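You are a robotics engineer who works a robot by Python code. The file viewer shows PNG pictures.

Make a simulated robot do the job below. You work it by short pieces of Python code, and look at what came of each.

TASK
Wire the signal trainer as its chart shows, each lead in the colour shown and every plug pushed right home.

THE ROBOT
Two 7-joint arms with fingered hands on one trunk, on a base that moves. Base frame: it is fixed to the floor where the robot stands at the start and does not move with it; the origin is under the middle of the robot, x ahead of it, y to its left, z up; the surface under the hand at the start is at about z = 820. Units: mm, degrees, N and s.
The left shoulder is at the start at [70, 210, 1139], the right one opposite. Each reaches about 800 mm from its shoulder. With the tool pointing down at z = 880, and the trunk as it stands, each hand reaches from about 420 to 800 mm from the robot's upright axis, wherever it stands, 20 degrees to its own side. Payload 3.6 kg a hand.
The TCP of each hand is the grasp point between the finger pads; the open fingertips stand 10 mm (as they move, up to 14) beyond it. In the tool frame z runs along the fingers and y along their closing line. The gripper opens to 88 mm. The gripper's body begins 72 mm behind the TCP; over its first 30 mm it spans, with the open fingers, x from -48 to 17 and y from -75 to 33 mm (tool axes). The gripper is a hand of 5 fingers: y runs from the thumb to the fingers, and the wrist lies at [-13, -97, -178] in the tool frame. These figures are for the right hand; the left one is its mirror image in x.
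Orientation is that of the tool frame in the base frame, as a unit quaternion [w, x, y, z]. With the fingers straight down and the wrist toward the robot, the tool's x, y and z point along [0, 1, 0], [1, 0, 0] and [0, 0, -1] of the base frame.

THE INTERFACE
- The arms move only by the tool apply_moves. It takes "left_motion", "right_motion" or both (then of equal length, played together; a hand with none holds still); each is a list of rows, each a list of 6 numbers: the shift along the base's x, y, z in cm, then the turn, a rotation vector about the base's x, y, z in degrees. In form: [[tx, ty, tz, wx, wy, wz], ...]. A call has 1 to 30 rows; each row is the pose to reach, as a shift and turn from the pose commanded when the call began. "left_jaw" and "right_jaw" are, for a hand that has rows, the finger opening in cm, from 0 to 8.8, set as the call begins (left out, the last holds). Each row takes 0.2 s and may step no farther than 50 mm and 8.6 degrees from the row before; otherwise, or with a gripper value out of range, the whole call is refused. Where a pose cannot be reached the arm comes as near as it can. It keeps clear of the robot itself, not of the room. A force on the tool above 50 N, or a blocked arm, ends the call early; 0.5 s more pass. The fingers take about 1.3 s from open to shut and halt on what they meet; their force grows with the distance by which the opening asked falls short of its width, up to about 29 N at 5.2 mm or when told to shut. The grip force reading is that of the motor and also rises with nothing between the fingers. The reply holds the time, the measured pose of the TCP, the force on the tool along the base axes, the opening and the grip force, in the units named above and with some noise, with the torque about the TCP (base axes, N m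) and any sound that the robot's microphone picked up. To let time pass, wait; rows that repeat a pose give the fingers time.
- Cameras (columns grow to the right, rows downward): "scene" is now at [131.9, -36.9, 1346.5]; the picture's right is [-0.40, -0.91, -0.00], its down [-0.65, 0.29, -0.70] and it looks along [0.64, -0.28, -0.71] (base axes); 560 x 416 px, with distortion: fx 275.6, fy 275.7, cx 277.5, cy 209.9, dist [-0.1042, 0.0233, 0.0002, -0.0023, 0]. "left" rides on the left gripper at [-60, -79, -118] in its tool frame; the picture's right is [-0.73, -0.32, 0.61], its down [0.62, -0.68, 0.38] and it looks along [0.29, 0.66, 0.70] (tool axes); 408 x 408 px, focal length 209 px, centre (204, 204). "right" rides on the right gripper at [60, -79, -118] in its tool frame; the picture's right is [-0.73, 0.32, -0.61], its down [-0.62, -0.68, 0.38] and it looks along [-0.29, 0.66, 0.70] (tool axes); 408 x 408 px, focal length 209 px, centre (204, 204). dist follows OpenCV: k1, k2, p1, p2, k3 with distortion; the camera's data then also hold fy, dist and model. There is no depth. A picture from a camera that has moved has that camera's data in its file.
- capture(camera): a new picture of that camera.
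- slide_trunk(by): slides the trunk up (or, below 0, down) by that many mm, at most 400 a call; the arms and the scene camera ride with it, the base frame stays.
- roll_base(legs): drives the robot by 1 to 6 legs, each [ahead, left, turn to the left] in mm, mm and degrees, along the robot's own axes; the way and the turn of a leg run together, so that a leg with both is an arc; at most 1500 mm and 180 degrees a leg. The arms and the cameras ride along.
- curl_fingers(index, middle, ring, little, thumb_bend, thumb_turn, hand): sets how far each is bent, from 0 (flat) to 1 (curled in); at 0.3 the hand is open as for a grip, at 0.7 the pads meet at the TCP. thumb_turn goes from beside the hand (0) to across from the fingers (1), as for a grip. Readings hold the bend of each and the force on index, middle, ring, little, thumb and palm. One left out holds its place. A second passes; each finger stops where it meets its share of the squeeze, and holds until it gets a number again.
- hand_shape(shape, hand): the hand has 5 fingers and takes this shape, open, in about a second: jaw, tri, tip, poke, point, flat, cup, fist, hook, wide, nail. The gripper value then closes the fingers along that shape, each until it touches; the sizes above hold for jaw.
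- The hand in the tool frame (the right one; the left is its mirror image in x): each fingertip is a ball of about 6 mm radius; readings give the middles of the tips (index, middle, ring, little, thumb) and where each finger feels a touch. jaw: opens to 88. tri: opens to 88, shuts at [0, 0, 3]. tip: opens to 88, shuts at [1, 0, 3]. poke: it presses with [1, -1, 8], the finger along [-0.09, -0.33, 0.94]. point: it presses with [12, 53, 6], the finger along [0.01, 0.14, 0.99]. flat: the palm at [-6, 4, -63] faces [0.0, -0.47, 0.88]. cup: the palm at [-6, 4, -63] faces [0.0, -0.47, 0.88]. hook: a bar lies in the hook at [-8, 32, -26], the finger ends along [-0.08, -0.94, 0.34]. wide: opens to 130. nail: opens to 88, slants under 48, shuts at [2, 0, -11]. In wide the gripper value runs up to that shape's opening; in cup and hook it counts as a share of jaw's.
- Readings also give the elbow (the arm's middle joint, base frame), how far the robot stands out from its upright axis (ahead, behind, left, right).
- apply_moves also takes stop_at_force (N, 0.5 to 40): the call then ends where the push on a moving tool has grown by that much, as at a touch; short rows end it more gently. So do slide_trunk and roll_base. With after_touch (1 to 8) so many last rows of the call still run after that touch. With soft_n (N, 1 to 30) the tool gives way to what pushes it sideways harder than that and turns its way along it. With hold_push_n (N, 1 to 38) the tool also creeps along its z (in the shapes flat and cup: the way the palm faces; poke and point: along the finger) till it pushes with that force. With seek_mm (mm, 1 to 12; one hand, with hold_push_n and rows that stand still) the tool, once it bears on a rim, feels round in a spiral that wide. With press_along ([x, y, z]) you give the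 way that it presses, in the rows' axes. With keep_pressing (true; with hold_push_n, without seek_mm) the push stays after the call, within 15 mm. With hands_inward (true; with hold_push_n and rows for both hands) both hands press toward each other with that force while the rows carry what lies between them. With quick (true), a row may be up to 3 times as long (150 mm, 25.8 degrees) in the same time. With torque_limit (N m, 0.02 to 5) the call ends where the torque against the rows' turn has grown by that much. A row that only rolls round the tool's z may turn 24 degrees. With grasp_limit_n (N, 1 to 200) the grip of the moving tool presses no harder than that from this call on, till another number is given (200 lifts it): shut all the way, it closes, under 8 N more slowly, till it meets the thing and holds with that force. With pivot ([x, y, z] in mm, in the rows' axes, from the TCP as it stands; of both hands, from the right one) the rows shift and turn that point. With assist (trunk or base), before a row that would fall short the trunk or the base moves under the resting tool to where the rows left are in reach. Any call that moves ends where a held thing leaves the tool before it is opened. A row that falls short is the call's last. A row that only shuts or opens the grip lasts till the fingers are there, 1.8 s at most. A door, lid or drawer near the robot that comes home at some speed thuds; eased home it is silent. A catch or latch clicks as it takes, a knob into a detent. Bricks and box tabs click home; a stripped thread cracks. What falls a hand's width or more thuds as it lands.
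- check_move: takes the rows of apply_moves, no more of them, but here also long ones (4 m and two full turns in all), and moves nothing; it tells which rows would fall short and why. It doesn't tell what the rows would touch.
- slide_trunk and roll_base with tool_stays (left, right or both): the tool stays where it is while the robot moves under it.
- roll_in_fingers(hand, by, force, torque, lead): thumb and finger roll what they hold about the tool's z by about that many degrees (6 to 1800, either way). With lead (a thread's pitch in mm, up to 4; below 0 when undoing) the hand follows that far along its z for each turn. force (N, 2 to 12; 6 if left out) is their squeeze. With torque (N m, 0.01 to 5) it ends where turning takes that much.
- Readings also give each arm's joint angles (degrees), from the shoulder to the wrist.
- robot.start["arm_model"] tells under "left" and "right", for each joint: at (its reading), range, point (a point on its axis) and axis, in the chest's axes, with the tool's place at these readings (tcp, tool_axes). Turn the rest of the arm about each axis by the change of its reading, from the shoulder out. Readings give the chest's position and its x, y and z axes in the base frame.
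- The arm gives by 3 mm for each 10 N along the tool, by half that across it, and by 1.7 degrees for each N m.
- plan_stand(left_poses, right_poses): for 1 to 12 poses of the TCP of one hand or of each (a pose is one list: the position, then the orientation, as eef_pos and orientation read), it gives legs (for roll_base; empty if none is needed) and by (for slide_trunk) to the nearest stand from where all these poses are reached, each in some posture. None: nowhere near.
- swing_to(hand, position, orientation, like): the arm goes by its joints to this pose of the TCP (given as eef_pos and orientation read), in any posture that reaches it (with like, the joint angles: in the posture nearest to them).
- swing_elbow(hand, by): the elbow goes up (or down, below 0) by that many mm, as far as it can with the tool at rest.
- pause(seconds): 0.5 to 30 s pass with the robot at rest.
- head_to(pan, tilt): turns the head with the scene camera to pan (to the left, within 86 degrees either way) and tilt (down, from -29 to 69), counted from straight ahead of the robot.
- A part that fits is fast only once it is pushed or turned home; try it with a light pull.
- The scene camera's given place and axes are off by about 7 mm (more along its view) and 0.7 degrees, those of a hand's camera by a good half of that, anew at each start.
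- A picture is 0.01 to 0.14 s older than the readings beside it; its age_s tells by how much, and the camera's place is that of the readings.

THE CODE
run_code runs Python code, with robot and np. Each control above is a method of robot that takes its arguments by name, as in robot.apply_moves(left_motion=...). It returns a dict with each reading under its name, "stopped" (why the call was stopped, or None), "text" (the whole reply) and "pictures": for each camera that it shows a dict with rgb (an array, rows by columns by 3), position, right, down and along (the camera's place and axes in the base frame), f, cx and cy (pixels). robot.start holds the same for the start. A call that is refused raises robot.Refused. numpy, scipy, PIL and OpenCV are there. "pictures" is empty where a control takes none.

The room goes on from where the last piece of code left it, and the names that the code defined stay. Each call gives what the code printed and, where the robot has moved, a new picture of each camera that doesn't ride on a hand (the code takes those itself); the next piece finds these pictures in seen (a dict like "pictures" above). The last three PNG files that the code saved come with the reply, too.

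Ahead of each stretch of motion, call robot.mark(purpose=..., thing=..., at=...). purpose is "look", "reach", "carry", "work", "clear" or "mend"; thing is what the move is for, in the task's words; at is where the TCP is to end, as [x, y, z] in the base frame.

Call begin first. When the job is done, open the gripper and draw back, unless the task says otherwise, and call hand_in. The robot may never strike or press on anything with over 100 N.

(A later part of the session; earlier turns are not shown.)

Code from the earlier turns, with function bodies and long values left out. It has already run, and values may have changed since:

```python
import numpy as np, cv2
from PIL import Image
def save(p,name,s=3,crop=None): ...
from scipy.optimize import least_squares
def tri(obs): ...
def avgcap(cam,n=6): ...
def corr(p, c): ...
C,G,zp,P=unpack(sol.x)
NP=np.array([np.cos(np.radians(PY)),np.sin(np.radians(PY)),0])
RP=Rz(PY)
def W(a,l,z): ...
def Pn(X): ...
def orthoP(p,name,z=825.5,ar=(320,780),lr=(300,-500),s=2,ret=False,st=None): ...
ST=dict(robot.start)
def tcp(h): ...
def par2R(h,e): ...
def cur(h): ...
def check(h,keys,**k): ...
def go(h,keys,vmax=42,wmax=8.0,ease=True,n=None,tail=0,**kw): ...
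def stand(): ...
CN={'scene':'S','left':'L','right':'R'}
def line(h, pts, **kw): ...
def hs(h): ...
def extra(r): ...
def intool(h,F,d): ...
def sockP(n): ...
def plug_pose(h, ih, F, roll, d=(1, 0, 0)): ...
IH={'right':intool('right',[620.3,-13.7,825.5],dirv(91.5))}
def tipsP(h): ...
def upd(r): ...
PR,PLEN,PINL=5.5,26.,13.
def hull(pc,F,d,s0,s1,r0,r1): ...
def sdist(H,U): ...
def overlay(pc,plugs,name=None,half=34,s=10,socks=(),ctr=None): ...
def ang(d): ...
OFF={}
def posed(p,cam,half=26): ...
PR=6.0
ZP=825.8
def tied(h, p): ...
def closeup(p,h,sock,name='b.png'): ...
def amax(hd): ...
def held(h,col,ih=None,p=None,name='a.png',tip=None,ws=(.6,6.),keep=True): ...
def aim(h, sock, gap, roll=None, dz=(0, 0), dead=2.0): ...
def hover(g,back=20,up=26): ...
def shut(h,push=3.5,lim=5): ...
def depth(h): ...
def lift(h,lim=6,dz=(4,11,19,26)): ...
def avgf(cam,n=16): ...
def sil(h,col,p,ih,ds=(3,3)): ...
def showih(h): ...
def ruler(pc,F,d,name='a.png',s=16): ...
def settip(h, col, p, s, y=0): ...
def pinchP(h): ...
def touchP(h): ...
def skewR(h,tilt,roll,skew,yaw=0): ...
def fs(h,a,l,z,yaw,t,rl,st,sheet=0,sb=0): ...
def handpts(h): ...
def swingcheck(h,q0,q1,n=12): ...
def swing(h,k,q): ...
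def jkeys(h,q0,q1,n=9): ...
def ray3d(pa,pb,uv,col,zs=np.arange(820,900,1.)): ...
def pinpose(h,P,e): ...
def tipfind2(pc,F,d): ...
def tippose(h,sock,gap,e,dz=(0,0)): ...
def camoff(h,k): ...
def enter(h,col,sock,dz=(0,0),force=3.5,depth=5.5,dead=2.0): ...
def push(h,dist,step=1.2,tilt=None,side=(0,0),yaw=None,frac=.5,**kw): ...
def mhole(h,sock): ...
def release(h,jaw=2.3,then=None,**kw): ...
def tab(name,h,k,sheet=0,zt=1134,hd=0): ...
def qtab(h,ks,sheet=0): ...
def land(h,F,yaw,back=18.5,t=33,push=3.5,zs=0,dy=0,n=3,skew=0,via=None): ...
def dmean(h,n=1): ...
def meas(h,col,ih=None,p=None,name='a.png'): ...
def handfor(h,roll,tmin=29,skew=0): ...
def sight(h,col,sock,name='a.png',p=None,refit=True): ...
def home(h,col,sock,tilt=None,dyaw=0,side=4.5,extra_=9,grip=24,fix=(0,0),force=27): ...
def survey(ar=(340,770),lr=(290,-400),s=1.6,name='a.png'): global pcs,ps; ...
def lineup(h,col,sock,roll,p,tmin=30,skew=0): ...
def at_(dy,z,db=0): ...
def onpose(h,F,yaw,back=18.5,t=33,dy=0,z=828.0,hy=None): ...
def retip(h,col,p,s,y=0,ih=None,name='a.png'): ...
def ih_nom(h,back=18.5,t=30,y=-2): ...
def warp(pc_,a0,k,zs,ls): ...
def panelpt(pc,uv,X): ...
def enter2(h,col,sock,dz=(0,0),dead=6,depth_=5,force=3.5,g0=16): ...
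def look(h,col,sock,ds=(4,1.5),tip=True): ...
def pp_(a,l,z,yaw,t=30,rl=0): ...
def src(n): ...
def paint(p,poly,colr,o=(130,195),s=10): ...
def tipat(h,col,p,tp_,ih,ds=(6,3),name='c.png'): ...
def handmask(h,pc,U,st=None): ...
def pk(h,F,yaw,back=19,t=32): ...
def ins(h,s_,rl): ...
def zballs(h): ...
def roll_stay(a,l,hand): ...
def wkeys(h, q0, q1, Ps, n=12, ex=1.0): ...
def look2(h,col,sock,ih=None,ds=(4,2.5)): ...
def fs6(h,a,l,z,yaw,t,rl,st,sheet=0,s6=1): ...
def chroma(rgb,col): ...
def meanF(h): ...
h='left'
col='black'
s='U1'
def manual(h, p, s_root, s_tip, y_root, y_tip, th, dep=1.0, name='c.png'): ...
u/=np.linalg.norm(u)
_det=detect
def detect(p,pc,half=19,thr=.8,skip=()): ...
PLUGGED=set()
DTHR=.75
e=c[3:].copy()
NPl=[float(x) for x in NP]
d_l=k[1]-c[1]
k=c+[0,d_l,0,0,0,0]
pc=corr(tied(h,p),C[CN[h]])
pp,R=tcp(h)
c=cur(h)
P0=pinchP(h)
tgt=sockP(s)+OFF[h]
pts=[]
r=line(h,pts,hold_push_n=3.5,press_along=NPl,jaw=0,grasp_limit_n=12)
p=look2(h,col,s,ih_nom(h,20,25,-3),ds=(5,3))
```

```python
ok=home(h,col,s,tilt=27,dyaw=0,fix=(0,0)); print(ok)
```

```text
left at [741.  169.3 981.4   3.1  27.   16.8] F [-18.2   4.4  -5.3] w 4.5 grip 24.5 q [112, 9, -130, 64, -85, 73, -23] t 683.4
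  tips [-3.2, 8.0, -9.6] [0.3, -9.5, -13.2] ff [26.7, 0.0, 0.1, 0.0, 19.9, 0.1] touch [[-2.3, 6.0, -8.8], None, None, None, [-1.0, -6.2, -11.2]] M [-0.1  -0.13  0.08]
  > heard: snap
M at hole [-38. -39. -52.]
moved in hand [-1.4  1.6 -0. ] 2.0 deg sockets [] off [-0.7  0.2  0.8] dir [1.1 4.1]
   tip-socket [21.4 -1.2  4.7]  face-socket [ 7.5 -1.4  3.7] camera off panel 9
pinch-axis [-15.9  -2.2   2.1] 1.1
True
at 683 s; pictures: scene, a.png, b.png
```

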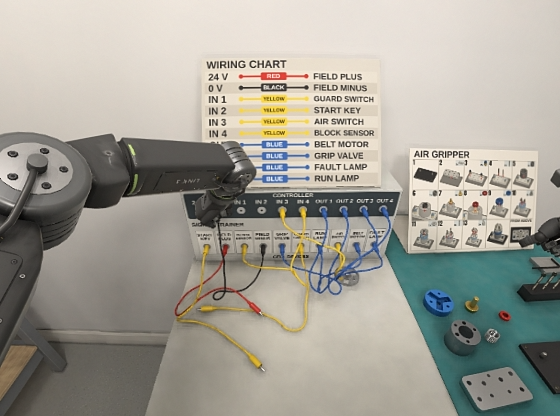

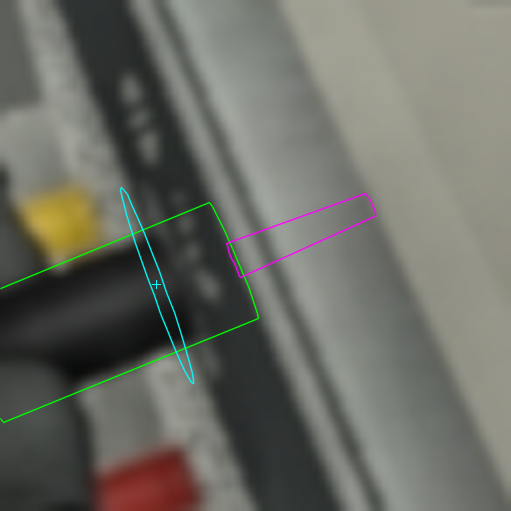

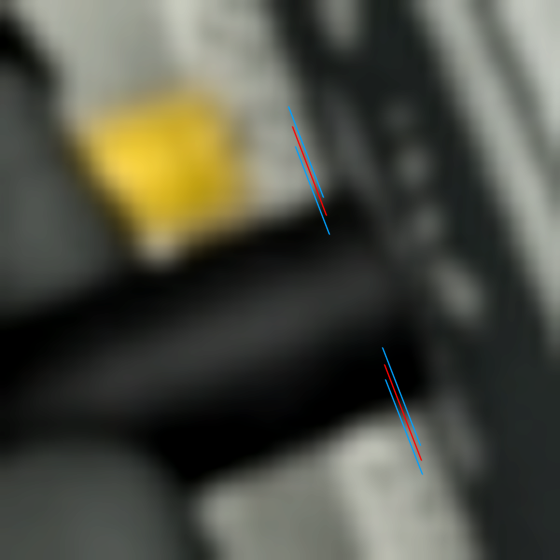

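```python
MASKIDX=False; PLUGGED={'U1'}
ps=avgcap('scene',20); pcs=posed(ps,'S'); orthoP(pcs,'a.png',ZP,(420,720),(300,-100),2.8,st=20)
Image.fromarray(cv2.resize(ps['rgb'][245:345,165:285],None,fx=9,fy=9,interpolation=cv2.INTER_CUBIC)).save('b.png')
p=avgcap(h,6); save(p,'c.png',2.4)
```

```text
at 683 s; pictures: a.png, b.png, c.png
```

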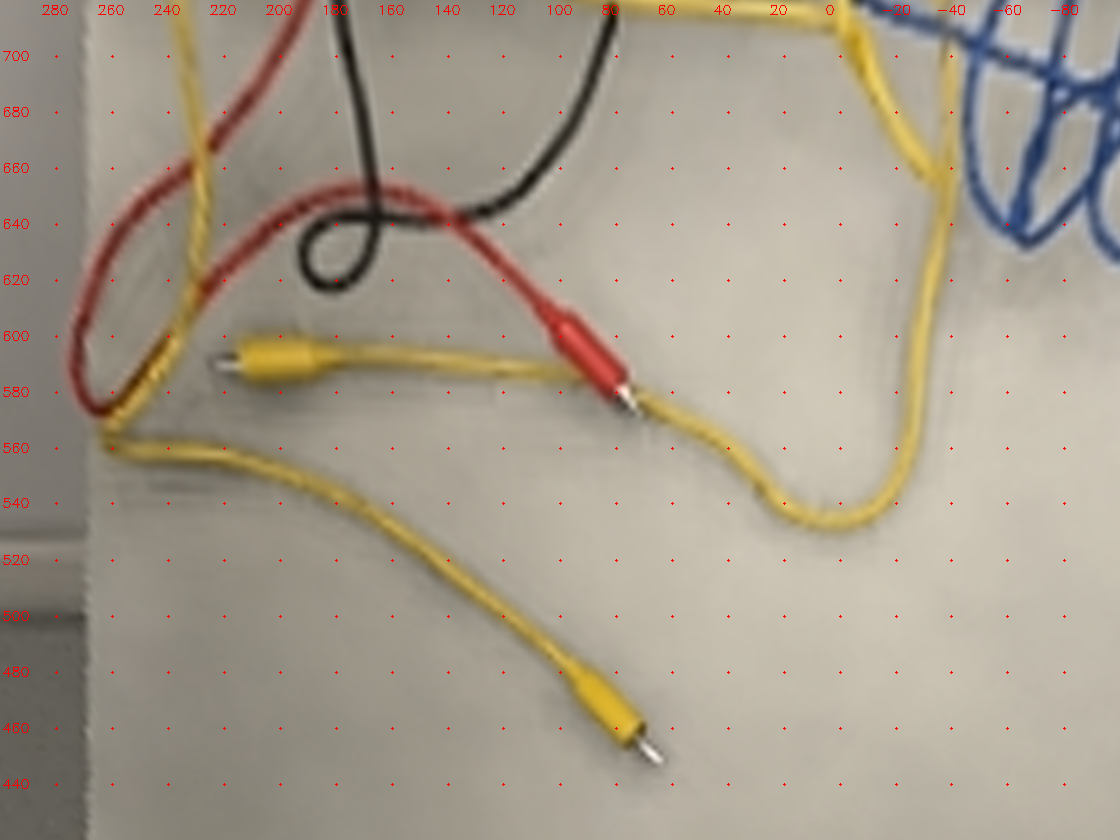

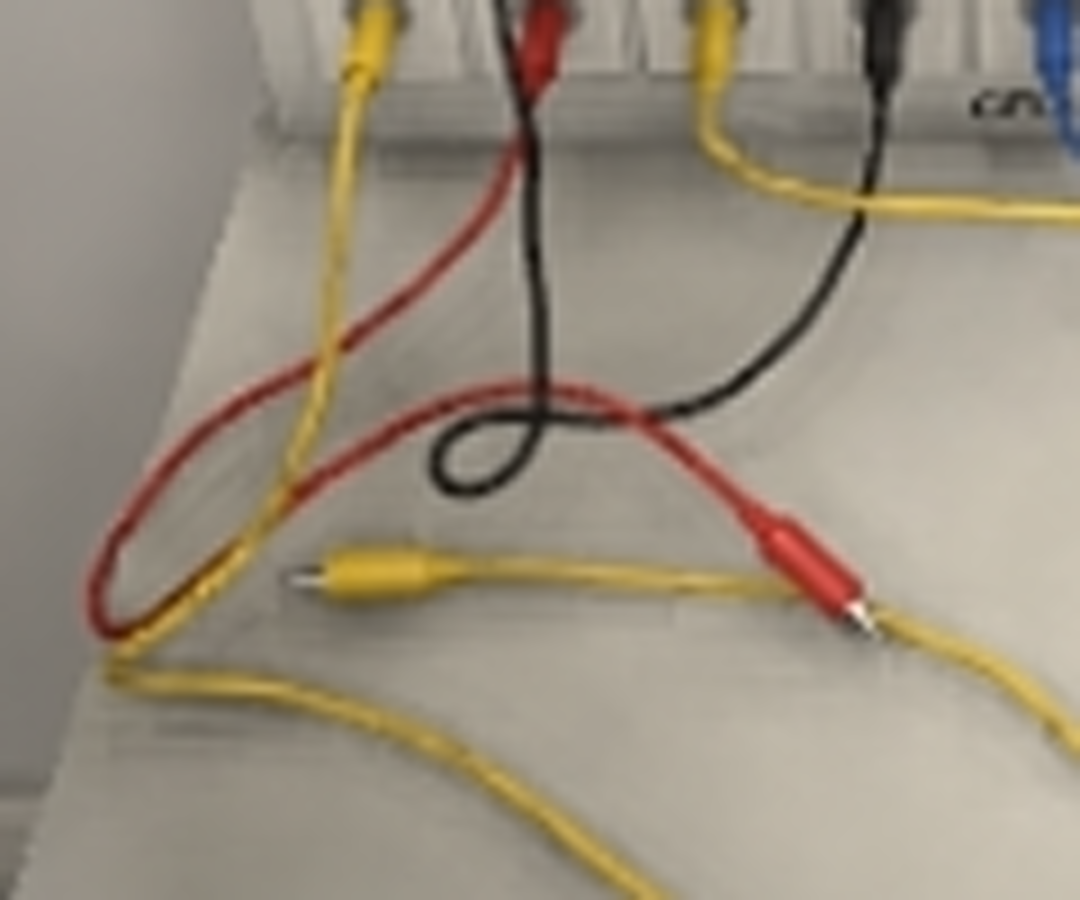

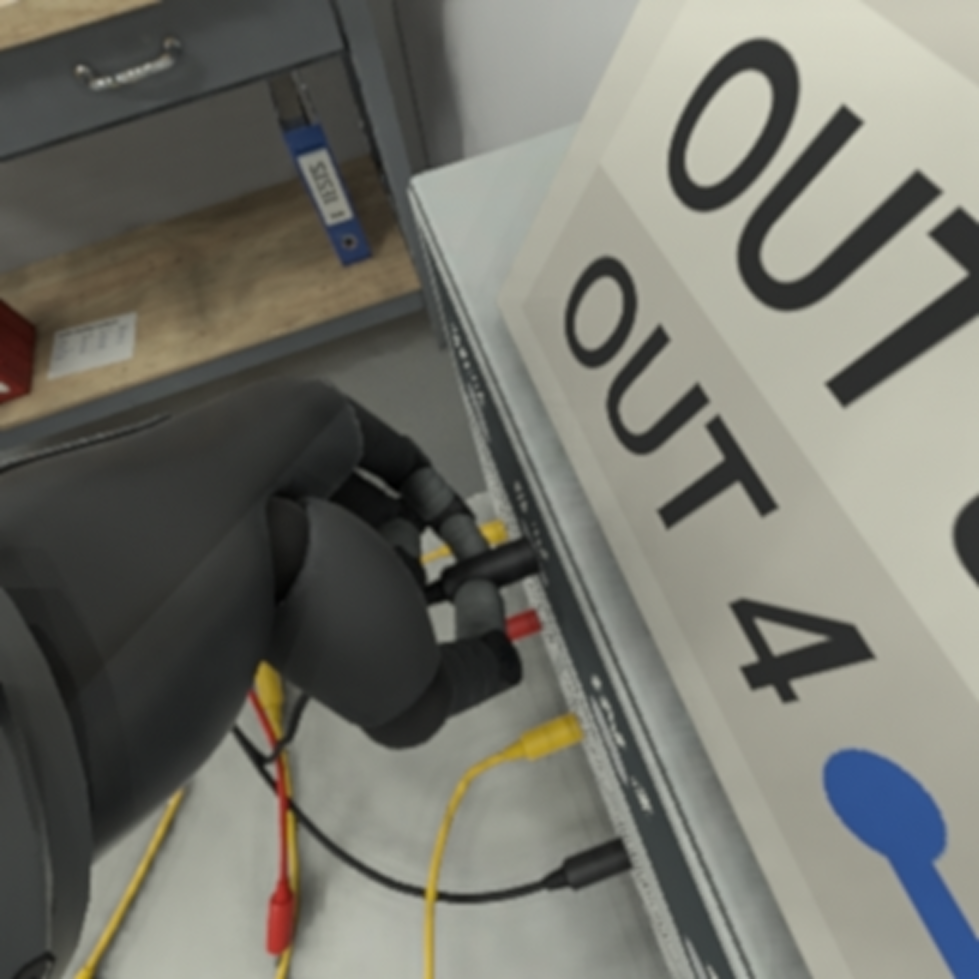

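```python
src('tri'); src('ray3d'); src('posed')
pc=corr(tied(h,p),C[CN[h]])
Image.fromarray(cv2.resize(p['rgb'][270:408,60:200],None,fx=7,fy=7,interpolation=cv2.INTER_CUBIC)).save('a.png')
```

```text
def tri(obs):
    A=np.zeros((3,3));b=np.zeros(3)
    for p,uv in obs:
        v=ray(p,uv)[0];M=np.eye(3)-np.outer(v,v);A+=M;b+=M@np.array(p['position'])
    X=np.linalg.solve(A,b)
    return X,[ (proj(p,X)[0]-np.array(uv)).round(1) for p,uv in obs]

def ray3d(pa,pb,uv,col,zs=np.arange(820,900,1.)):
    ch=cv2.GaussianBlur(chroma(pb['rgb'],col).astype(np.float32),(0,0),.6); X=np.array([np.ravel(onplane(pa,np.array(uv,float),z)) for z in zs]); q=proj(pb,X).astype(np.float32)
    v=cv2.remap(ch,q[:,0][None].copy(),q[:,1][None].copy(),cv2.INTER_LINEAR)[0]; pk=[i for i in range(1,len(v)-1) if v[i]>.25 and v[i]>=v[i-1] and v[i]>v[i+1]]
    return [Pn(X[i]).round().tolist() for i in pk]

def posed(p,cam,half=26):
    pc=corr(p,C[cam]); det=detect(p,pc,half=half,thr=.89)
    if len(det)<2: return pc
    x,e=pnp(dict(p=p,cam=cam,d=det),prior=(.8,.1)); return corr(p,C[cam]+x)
at 683 s; pictures: a.png
```

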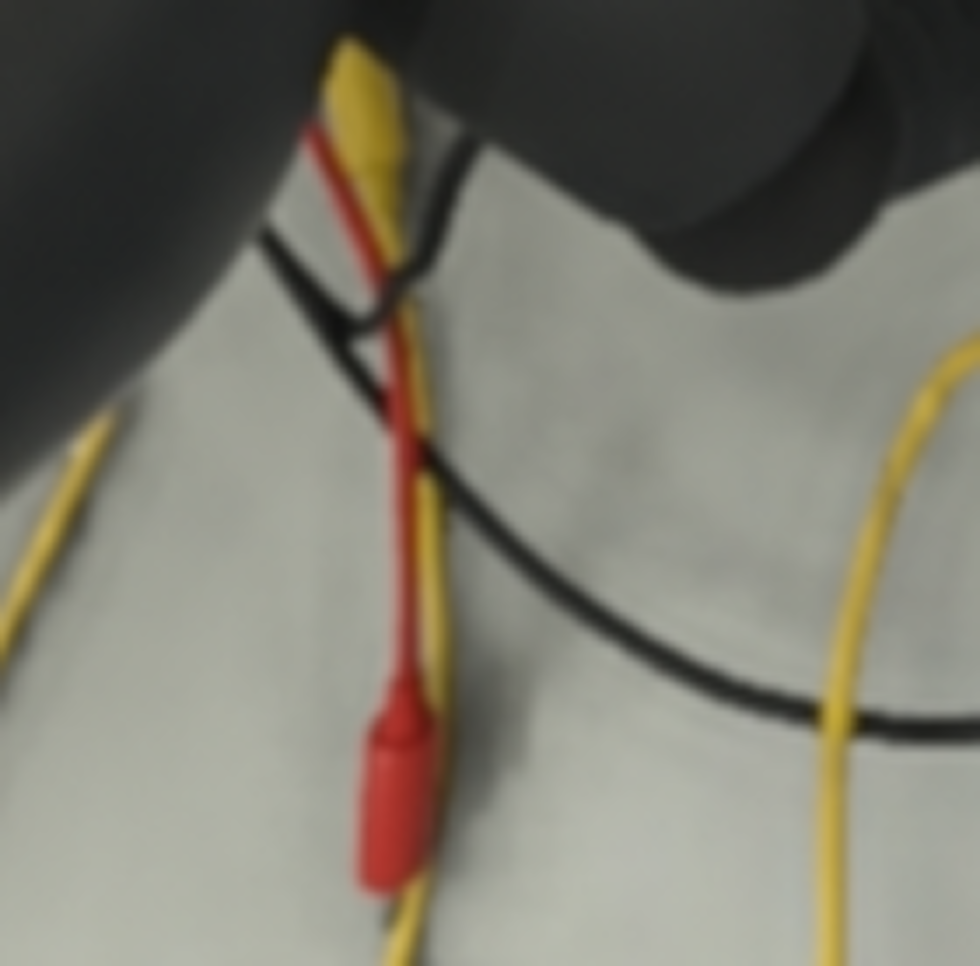

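```python
hp=lambda x,y:(60+x/7-.5,270+y/7-.5); sp=lambda x,y:(165+x/9-.5,245+y/9-.5)
for nm,a_,b_ in (('face',hp(388,872),sp(850,606)),('rear',hp(400,745),sp(772,533)),('sleeve end',hp(405,675),sp(742,503)),('R over K',hp(402,435),sp(645,418))):
    X,e_=tri([(pc,a_),(pcs,b_)]); print(nm,Pn(X).round(1),e_)
for pt in ((700,462),(600,395),(540,390),(450,405),(380,440)): print(pt,ray3d(pcs,pc,sp(*pt),'red',zs=np.arange(820,930,1.)))
```

```text
face [580.2  77.9 827.7] [array([-0.3, -1.1]), array([ 0.5, -0.1])]
rear [592.3  96.8 841.8] [array([-0.5, -1.6]), array([ 0.7, -0.1])]
sleeve end [597.4 105.4 847. ] [array([-0.2, -0.6]), array([ 0.3, -0. ])]
R over K [611.2 134.5 863.1] [array([1.1, 3.6]), array([-1.8,  0.1])]
(700, 462) [[604.0, 117.0, 855.0]]
(600, 395) [[614.0, 142.0, 869.0]]
(540, 390) [[615.0, 157.0, 870.0]]
(450, 405) [[609.0, 179.0, 871.0]]
(380, 440) []
at 683 s; pictures: none, as the robot has not moved
```

```python
col='red'; s='U0'
Fr=np.array([580.2,77.9,827.7]); dr=Fr-np.array([592.3,96.8,841.8]); dr/=np.linalg.norm(dr); yr=np.degrees(np.arctan2(dr[1],dr[0])); pr_=np.degrees(np.arcsin(dr[2])); print(yr,pr_)
Pp=Fr-20*dr; print(Pp)
for t_ in (0,5,10,15):
    g=pinpose(h,Pp+[0,0,1],[yr,t_,0]); print(t_,[(round(m),q.round().tolist()) for m,q in (fs6(h,*g,stand(),0,1),fs6(h,*(g+[0,0,50,0,0,0]),stand(),0,1),fs6(h,*g,stand(),1,1))])
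qtab(h,ins(h,'U0',18),0)
```

```text
-122.62784474948158 -32.14118020463069
[589.33  92.16 838.34]
0 [(33, [88.0, 33.0, -112.0, 102.0, -131.0, 43.0, -121.0]), (35, [95.0, 34.0, -112.0, 106.0, -123.0, 45.0, -123.0]), (-5, [24.0, 4.0, -22.0, 102.0, -163.0, 86.0, 175.0])]
5 [(38, [85.0, 35.0, -109.0, 101.0, -126.0, 40.0, -126.0]), (38, [92.0, 36.0, -108.0, 104.0, -119.0, 43.0, -128.0]), (-5, [25.0, 5.0, -21.0, 101.0, -157.0, 86.0, 177.0])]
10 [(41, [82.0, 37.0, -105.0, 99.0, -120.0, 38.0, -131.0]), (40, [89.0, 38.0, -104.0, 103.0, -114.0, 41.0, -132.0]), (-5, [25.0, 3.0, -17.0, 99.0, -154.0, 86.0, 175.0])]
15 [(37, [86.0, 37.0, -110.0, 98.0, -112.0, 30.0, -133.0]), (37, [92.0, 38.0, -110.0, 101.0, -106.0, 34.0, -135.0]), (-5, [25.0, 4.0, -16.0, 98.0, -148.0, 86.0, 177.0])]
[697. 221. 979.   2.  30.  18.] 13 [ 119.   21. -134.   86.  -93.   68.  -11.]
[745. 221. 979.   2.  30.  18.] 13 [ 114.   16. -132.   70.  -90.   68.  -21.]
at 683 s; pictures: none, as the robot has not moved
```

```python
g=pinpose(h,Pp+[0,0,1],[yr,4,0]); hv=pinpose(h,Pp+[4,6,42],[yr,4,0])
keys=[[650,178,1030,-8,28,14],[570,130,985,-70,16,5],hv]
r=check(h,[cur(h)+[-24,-8,30,0,0,0]]+keys+[g])
if 'every row' in r['text']:
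    r=release(h,jaw=2.3,then=keys)
    robot.mark(purpose='reach',thing='red lead, free plug',at=list(W(*g[:3])))
    if np.linalg.norm(cur(h)[:3]-hv[:3])>5: go(h,[hv])
    p=avgcap(h,8); save(p,'b.png',2.4); ps=avgcap('scene',12); pcs=posed(ps,'S'); pc=corr(tied(h,p),C[CN[h]])
    overlay(pc,[(W(*Fr),RP@dr)],'a.png',half=50,s=6); overlay(pcs,[(W(*Fr),RP@dr)],'c.png',half=30,s=10)
```

```text
21 rows: every row is in reach
left fingertips at the last pose, as now bent (base frame): [[601.0, -80.0, 837.0], [604.0, -64.0, 875.0], [614.0, -53.0, 880.0], [621.0, -46.0, 884.0], [592.0, -65.0, 840.0]]
left at [738.  169.8 979.2   3.   27.1  16.9] F [0.8 1.5 1.4] w 4.6 grip 24.2 q [113, 10, -131, 67, -86, 72, -21] t 684.4
left at [ 592.4   99.6  868.4 -122.7    4.1    0.2] F [0.9 0.1 0.4] w 23.0 grip 0.0 q [105, 31, -127, 105, -121, 31, -115] t 690.5
at 691 s; pictures: scene, b.png, a.png, c.png
```

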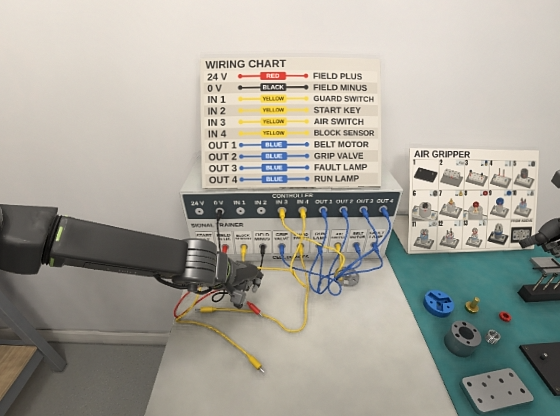

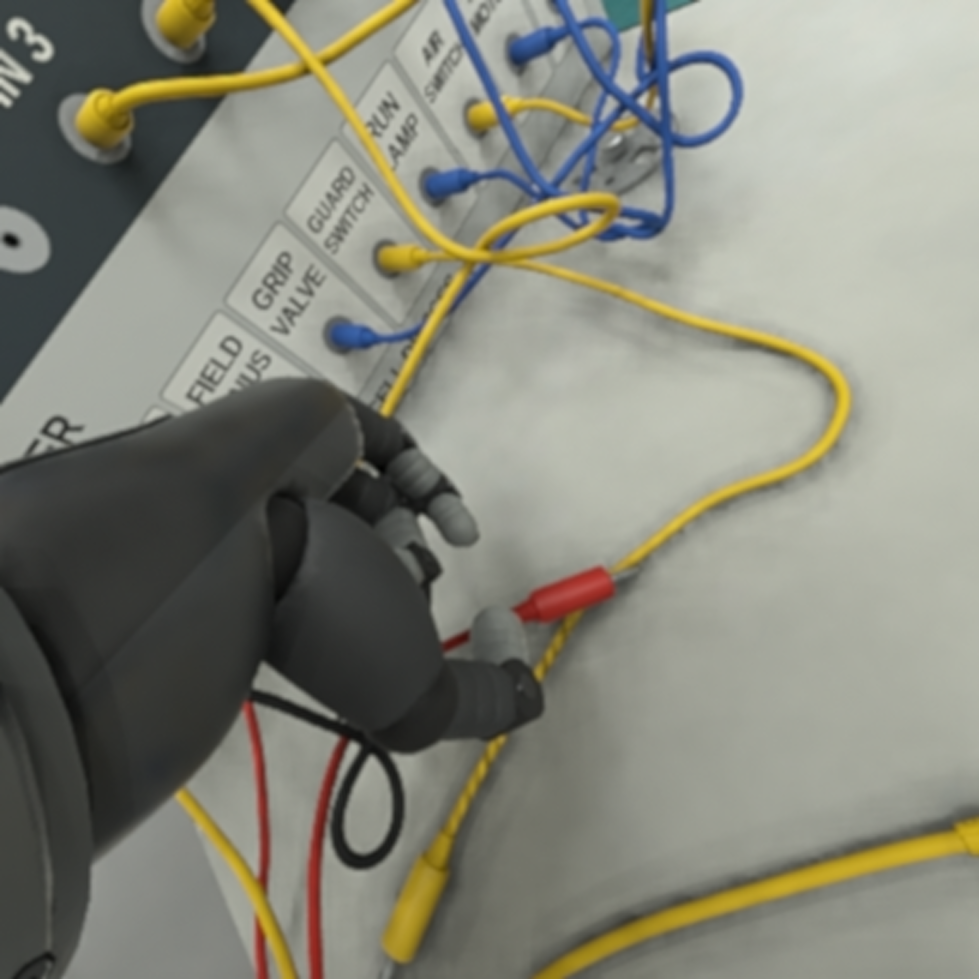

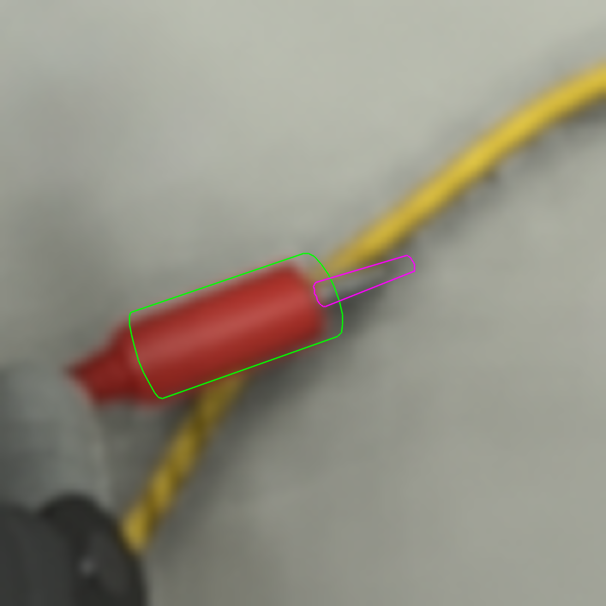

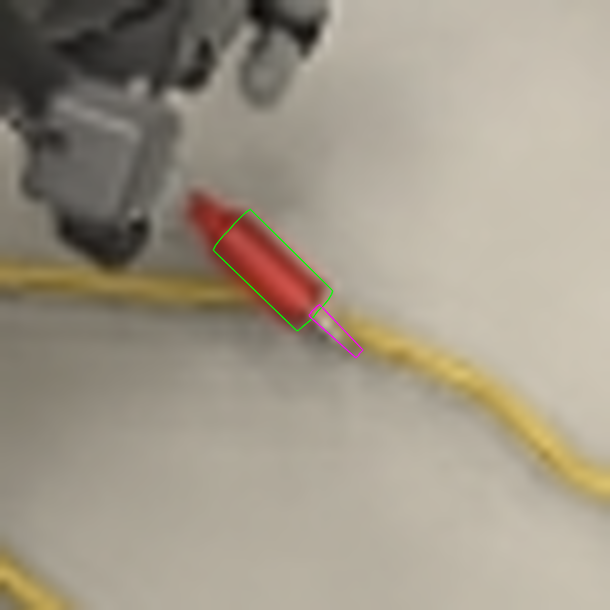

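```python
def multifit(views,col,F,d,tipz=None):
    F=np.array(F,float); d=np.array(d,float)
    for bl in (1.6,.8):
        a=np.cross(d,[0,0,1.]); a/=np.linalg.norm(a); b=np.cross(a,d); D=[]
        for pc,hh,sg in views:
            ch=chroma(pc['rgb'],col); ch=cv2.GaussianBlur(ch,(0,0),bl-.69); H=hull(pc,F,d,0,-PLEN,PR,PR); mg=3+2*bl
            lo=np.maximum(H.min(0)-mg,0).astype(int); hi=np.minimum(H.max(0)+mg,np.array(ch.shape[::-1])-1).astype(int)
            uu,vv=np.meshgrid(np.arange(lo[0],hi[0]+1),np.arange(lo[1],hi[1]+1)); U=np.c_[uu.ravel(),vv.ravel()].astype(float)
            ok=(sdist(H,U)<mg-1)&(sdist(hull(pc,F,d,-PLEN-7,-PLEN-30,9,9),U)>0)
            if hh: ok&=~handmask(hh,pc,U)
            U=U[ok]; D.append((pc,U,ch[U[:,1].astype(int),U[:,0].astype(int)],sg))
        def mk(x):
            dd=d+np.radians(x[3])*a+np.radians(x[4])*b; return F+x[:3],dd/np.linalg.norm(dd)
        def rs(x):
            f,dd=mk(x); r=[]
            for i,(pc,U,v,sg) in enumerate(D):
                o=x[5+3*i:8+3*i]; V=U+o[:2]; s_=np.minimum(sdist(hull(pc,f,dd,0,-PLEN,PR,PR),V),sdist(hull(pc,f,dd,-PLEN,-PLEN-9,3.6,2.3),V))
                e=(1/(1+np.exp(np.clip((s_-o[2])/(.58*bl),-30,30)))-v)/.3; r+=list(e/(1+e*e)**.25*.7)+list(o[:2]/sg)+[o[2]/.3]
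            if tipz: r.append(((f+12.1*dd)[2]-tipz[0])/tipz[1])
            return np.array(r)
        n=5+3*len(D); s_=least_squares(rs,np.zeros(n),jac=lambda x:np.array([(rs(x+.05*e)-rs(x-.05*e))/.1 for e in np.eye(n)]).T,max_nfev=25); F,d=mk(s_.x)
    print('multi',Pn(F).round(1),ang(d),'offsets',s_.x[5:].round(1),'tip z %.1f'%(F+12.1*d)[2]); return F,d
Fm,dm=multifit([(pc,h,.7),(pcs,None,.4)],col,W(*Fr),RP@dr)
Fm,dm=multifit([(pc,h,.7),(pcs,None,.4)],col,Fm,dm,tipz=(822.0,.7))
overlay(pc,[(Fm,dm)],'a.png',half=50,s=6); overlay(pcs,[(Fm,dm)],'c.png',half=30,s=10); print(Pn(Fm-20*dm).round(1))
```

```text
multi [582.6  80.4 827.2] [-114.7  -39.9] offsets [ 0.2  0.1 -0.2  0.  -0.2  0.1] tip z 819.5
multi [581.3  80.5 829.7] [-114.6  -39.9] offsets [ 0.3  0.1 -0.3 -0.  -0.3  0.1] tip z 821.9
[587.7  94.4 842.5]
at 691 s; pictures: a.png, c.png
```

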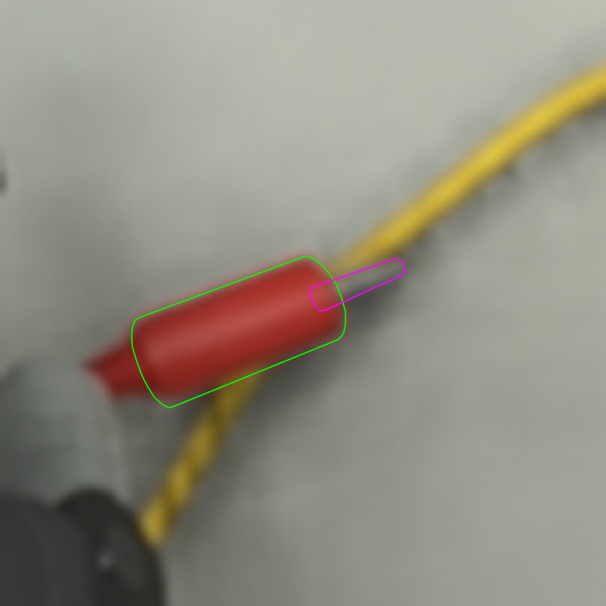

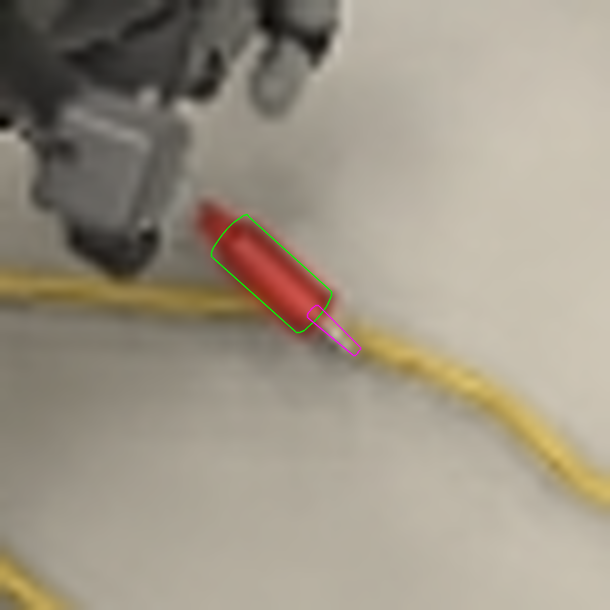

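```python
Pp=Pn(Fm-20.5*dm); e=[-116.5,-3,0]
T=np.array(ST[h+'_fingertips']); yv=Pn(par2R(h,e)[:,1])
g=pinpose(h,Pp-1.5*yv+[0,0,.3],e); mid=pinpose(h,Pp-1.5*yv+[1.5,3,14],e)
r=go(h,[mid,g],vmax=9,wmax=4); hs(h); tipsP(h)
p=avgcap(h,8); ps=avgcap('scene',12); pcs=posed(ps,'S'); pc=corr(tied(h,p),C[CN[h]])
Fm,dm=multifit([(pc,h,.7)],col,Fm,dm,tipz=(822.0,.5))
overlay(pc,[(Fm,dm)],'a.png',half=50,s=6); overlay(pcs,[(Fm,dm)],'c.png',half=30,s=10)
IH[h]=intool(h,Pn(Fm),Pn(dm)); showih(h); ruler(pc,Fm,dm,'b.png')
```

```text
left at [ 586.7   96.1  830.4 -116.5   -3.1    0.1] F [-0.2  0.  -0.4] w 23.0 grip 0.0 q [98, 27, -125, 106, -136, 44, -101] t 692.1
  tips [-1.7, 17.6, -11.6] [-1.3, -17.7, -11.4] ff [0.0, 0.0, 0.0, 0.1, 0.0, 0.1] touch None M [0.01 0.01 0.02]
  ballsP [array([601.4,  86.1, 841.8]), array([570. , 102.2, 841.8])] touchP []
multi [580.2  78.8 828.5] [-120.5  -32.7] offsets [-0.  -0.  -0.2] tip z 821.9
in tool [-18.4   1.9   0.9] tilt 29.7 yaw -3.3 back 20.7 axis-pinch [1.  3.1 2.2] th 6.9
at 692 s; pictures: scene, a.png, c.png, b.png
```

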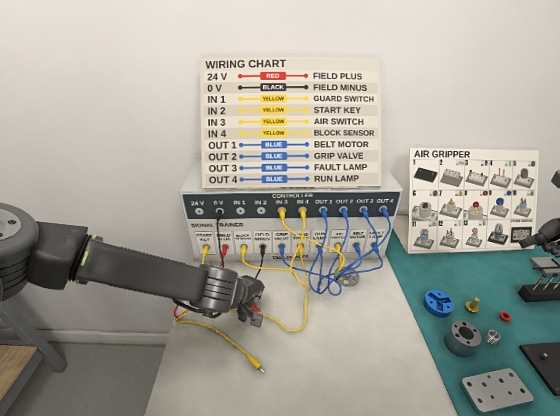

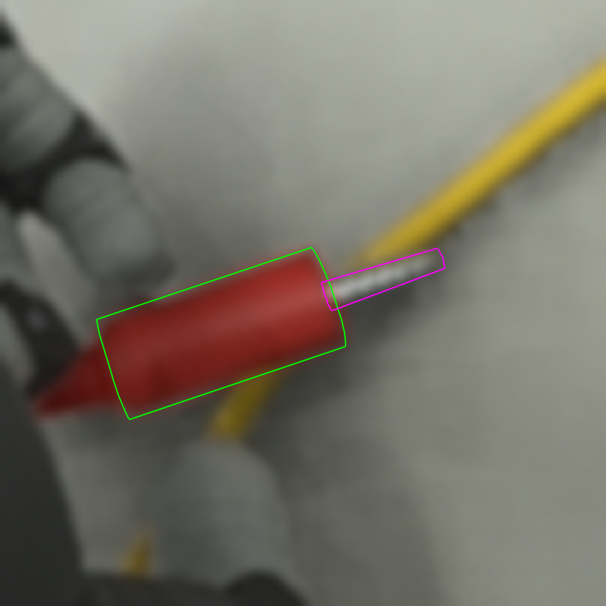

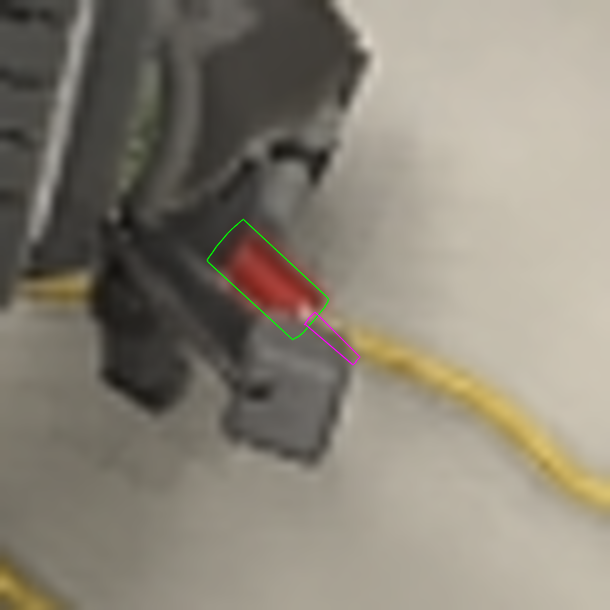

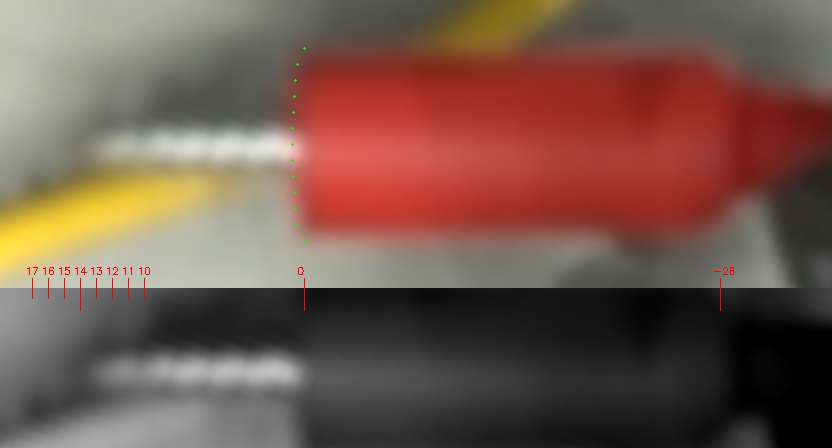

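```python
e=[-119.5,0,0]; Rn=RP.T@par2R(h,e); yv=Rn[:,1]; dP=Pn(dm); nn=np.array([0,0,-1.])-dP*(-dP[2]); nn/=np.linalg.norm(nn)
Pp=Pn(Fm-20.7*dm)+1.9*yv+.6*nn; g=pinpose(h,Pp,e); print((g-cur(h)).round(1))
r=go(h,[g],vmax=4,wmax=3)
r=line(h,[g]*3,jaw=0,grasp_limit_n=6); hs(h); tipsP(h); print(depth(h))
p=avgcap(h,8); pc,F_,d_=sil(h,col,p,ih_nom(h,20.5,32,-1),ds=(4,4)); showih(h); ruler(pc,F_,d_,'a.png'); save(p,'b.png',2.4)
```

```text
[ 5.  -1.6 -2.7 -3.   3.1 -0.1]
left at [ 591.4   94.8  828.1 -119.5   -0.1   -0. ] F [-1.  -0.2  1. ] w 23.0 grip 0.2 q [98, 28, -126, 104, -134, 38, -105] t 693.2
left at [ 591.5   94.7  827.9 -119.4   -0.1    0.1] F [-0.4  0.3 -0.4] w 8.0 grip 5.8 q [98, 28, -126, 104, -134, 38, -105] t 694.6
  tips [-3.3, 7.7, -11.3] [-2.1, -12.3, -12.7] ff [5.0, 0.1, 0.0, 0.1, 5.0, 0.1] touch [[-2.4, 3.9, -10.2], None, None, None, [-1.4, -7.9, -10.7]] M [ 0.02 -0.02 -0.01]
  ballsP [array([596.6,  88. , 839.2]), array([579.8,  98.9, 840.6])] touchP [array([593.7,  90.7, 838.1]), array([583.9,  97.3, 838.6])]
1.7
in tool [-18.1  -3.1  -0.2] tilt 34.1 yaw -3.3 back 19.4 axis-pinch [0.6 0.3 1. ] th 10.5
at 695 s; pictures: scene, a.png, b.png
```

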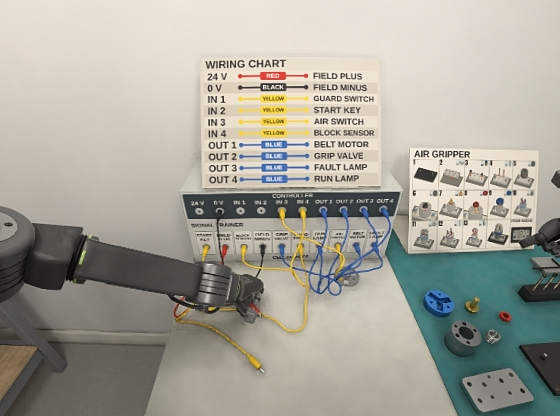

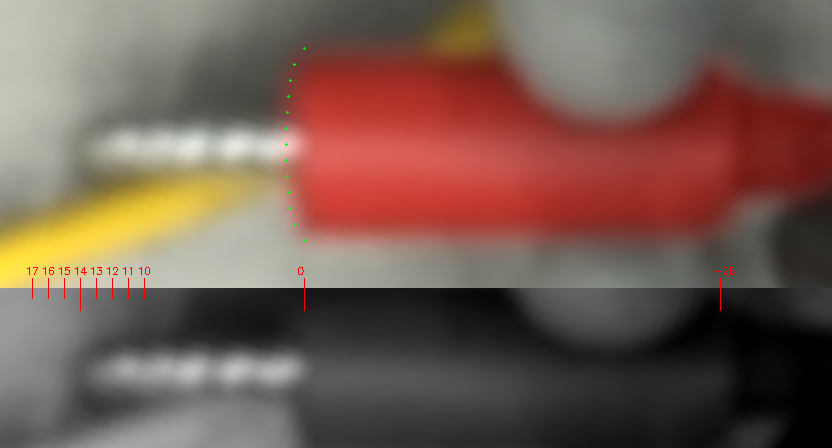

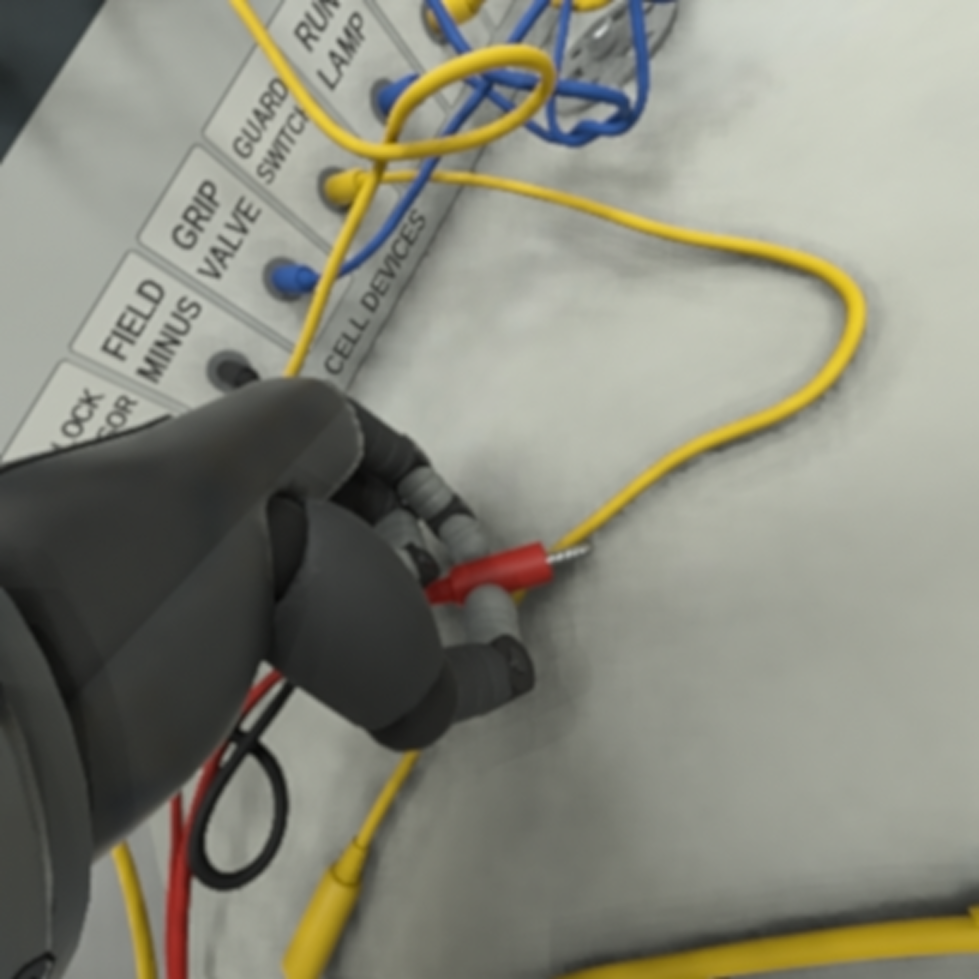

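```python
ih=IH[h]; pre0=plug_pose(h,ih_nom(h,19.5,30,-2),sockP(s)-[38,0,-2],18); print(pre0.round(1))
keys=[[578,88,875,-112,22,0],[562,125,935,-75,40,4],[590,198,985,-25,40,12],[650,pre0[1],pre0[2]+3,0,33,17],pre0]
for k in keys: print(np.round(k),[(round(m),q.round().tolist()) for m,q in (fs6(h,*k,stand(),0,1),)])
r=check(h,keys,vmax=36)
if 'every row' in r['text']:
    robot.mark(purpose='carry',thing='red plug to 24 V',at=list(W(*pre0[:3])))
    r=go(h,keys,jaw=0,grasp_limit_n=24,vmax=36); hs(h); extra(r); print(depth(h))
    DTHR=.8; p=look2(h,col,s,ih_nom(h,19.5,29,-2),ds=(5,4)); save(p,'b.png',2.4)
```

```text
[699.6 222.2 979.2   2.1  29.4  17.9]
[ 578   88  875 -112   22    0] [(37, [75.0, 43.0, -90.0, 107.0, -120.0, 44.0, -121.0])]
[562 125 935 -75  40   4] [(17, [56.0, 51.0, -66.0, 127.0, -143.0, 63.0, -75.0])]
[590 198 985 -25  40  12] [(12, [126.0, 36.0, -134.0, 126.0, -123.0, 69.0, -0.0])]
[650. 222. 982.   0.  33.  17.] [(11, [125.0, 25.0, -136.0, 103.0, -99.0, 69.0, -0.0])]
[700. 222. 979.   2.  29.  18.] [(13, [119.0, 21.0, -134.0, 86.0, -91.0, 68.0, -13.0])]
21 rows: every row is in reach
left fingertips at the last pose, as now bent (base frame): [[735.0, 36.0, 987.0], [710.0, 38.0, 1011.0], [695.0, 38.0, 1011.0], [685.0, 41.0, 1011.0], [729.0, 18.0, 994.0]]
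left at [699.9 222.7 979.3   2.1  29.6  17.9] F [ 0.3  0.9 -0.2] w 4.5 grip 24.3 q [117, 24, -129, 87, -96, 72, -12] t 699.3
  tips [-2.3, 6.0, -10.7] [-1.6, -10.9, -12.5] ff [20.9, 0.1, 0.0, 0.0, 20.8, 0.1] touch [[-3.6, 3.9, -10.3], None, None, None, [-2.0, -7.8, -12.3]] M [0.   0.   0.02]
-0.2
in tool [-18.7  -3.1  -2. ] tilt 29.4 yaw -2.8 back 19.4 axis-pinch [0.  0.3 0.1] th 6.8
sockets ['U0'] off [0.7 0.9 0.5] dir [-0.6  1. ]
   tip-socket [-25.   -0.9   1.3]  face-socket [-39.   -0.8   1.1] camera off panel 59
pinch-axis [-58.4  -0.9   0.9] depth -0.2
at 699 s; pictures: scene, a.png, c.png, b.png
```

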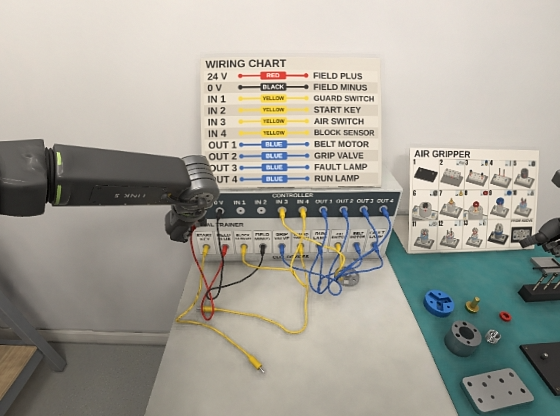

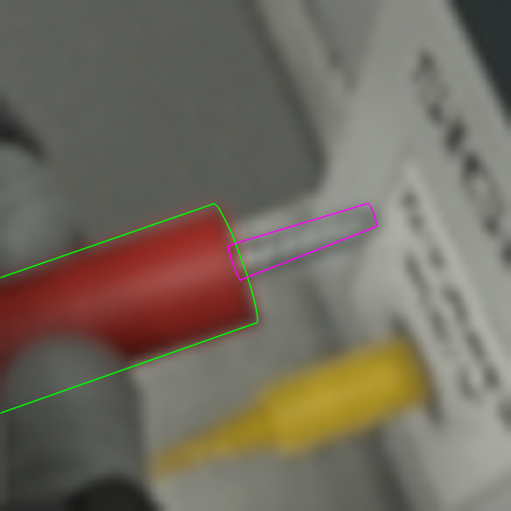

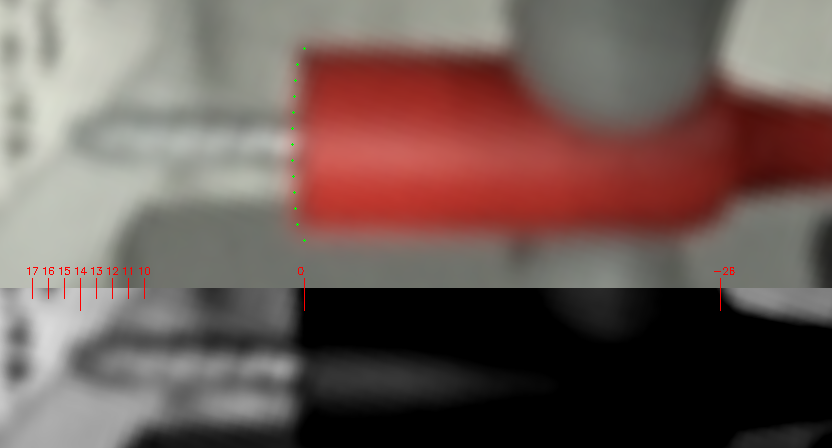

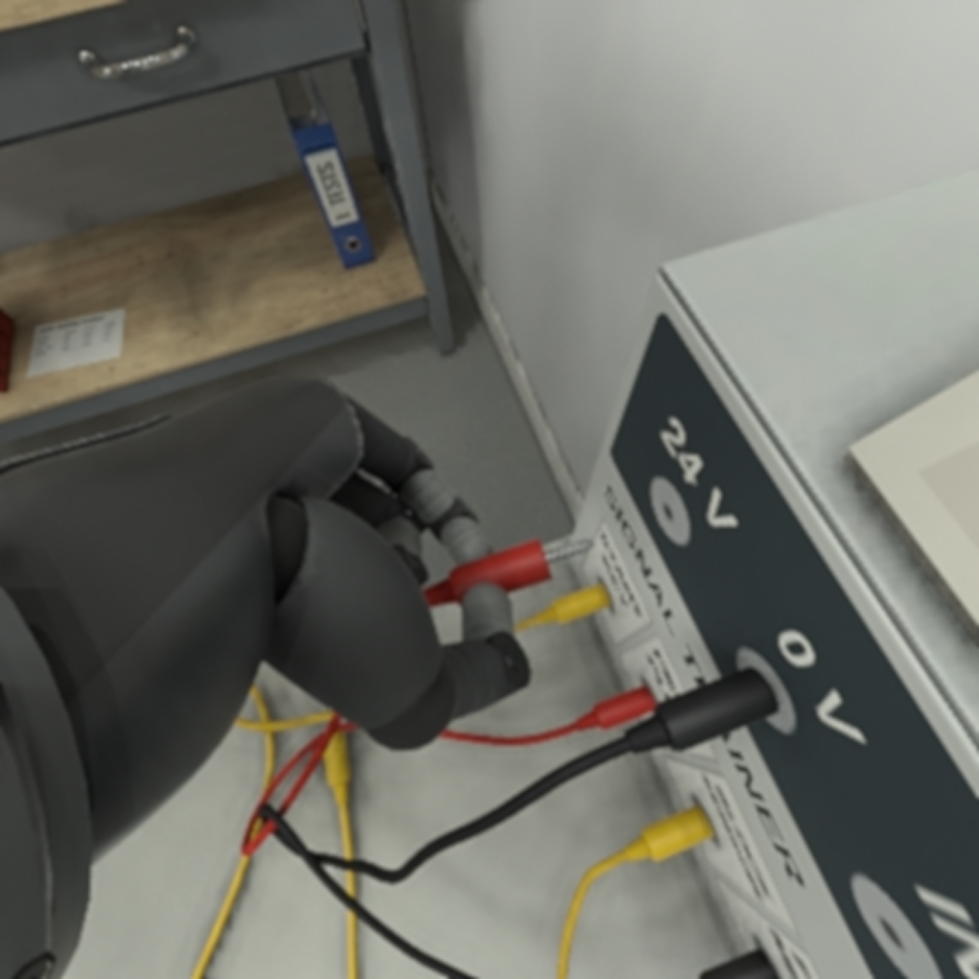

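```python
settip(h,col,p,14.5,-.6)
e=handfor(h,18,28,0); k=tippose(h,s,19,e); print(k.round(1),ang(par2R(h,e)@IH[h][1]),'camera off %.0f'%camoff(h,tippose(h,s,10,e)))
r=go(h,[k],vmax=10); hs(h); p=look2(h,col,s,ds=(4,1.5))
```

```text
in tool [-19.3  -3.9  -2.7] tilt 28.3 yaw -5.1 back 19.5 axis-pinch [-0.2  0.3 -0.3] th 4.7
[719.5 223.1 977.3   5.4  28.   17.7] [0.4 1.3] camera off 25
left at [719.5 221.5 977.4   5.3  27.8  17.3] F [-0.3  1.2 -0.1] w 4.5 grip 24.2 q [114, 20, -128, 77, -92, 74, -17] t 700.5
  tips [-2.3, 6.0, -10.7] [-1.6, -10.9, -12.5] ff [20.9, 0.0, 0.1, 0.0, 20.9, 0.0] touch [[-3.0, 4.0, -10.5], None, None, None, [-2.0, -7.9, -12.5]] M [0.03 0.02 0.01]
in tool [-19.2  -3.7  -2.4] tilt 28.2 yaw -4.4 back 19.6 axis-pinch [-0.1  0.3 -0. ] th 5.0
sockets ['U0'] off [0.2 0.4 0.2] dir [0.9 0.9]
   tip-socket [-4.4 -1.  -0. ]  face-socket [-18.4  -1.2  -0.2] camera off panel 32
pinch-axis [-38.   -1.9  -0.5] depth -0.2
at 701 s; pictures: scene, a.png, c.png, b.png
```

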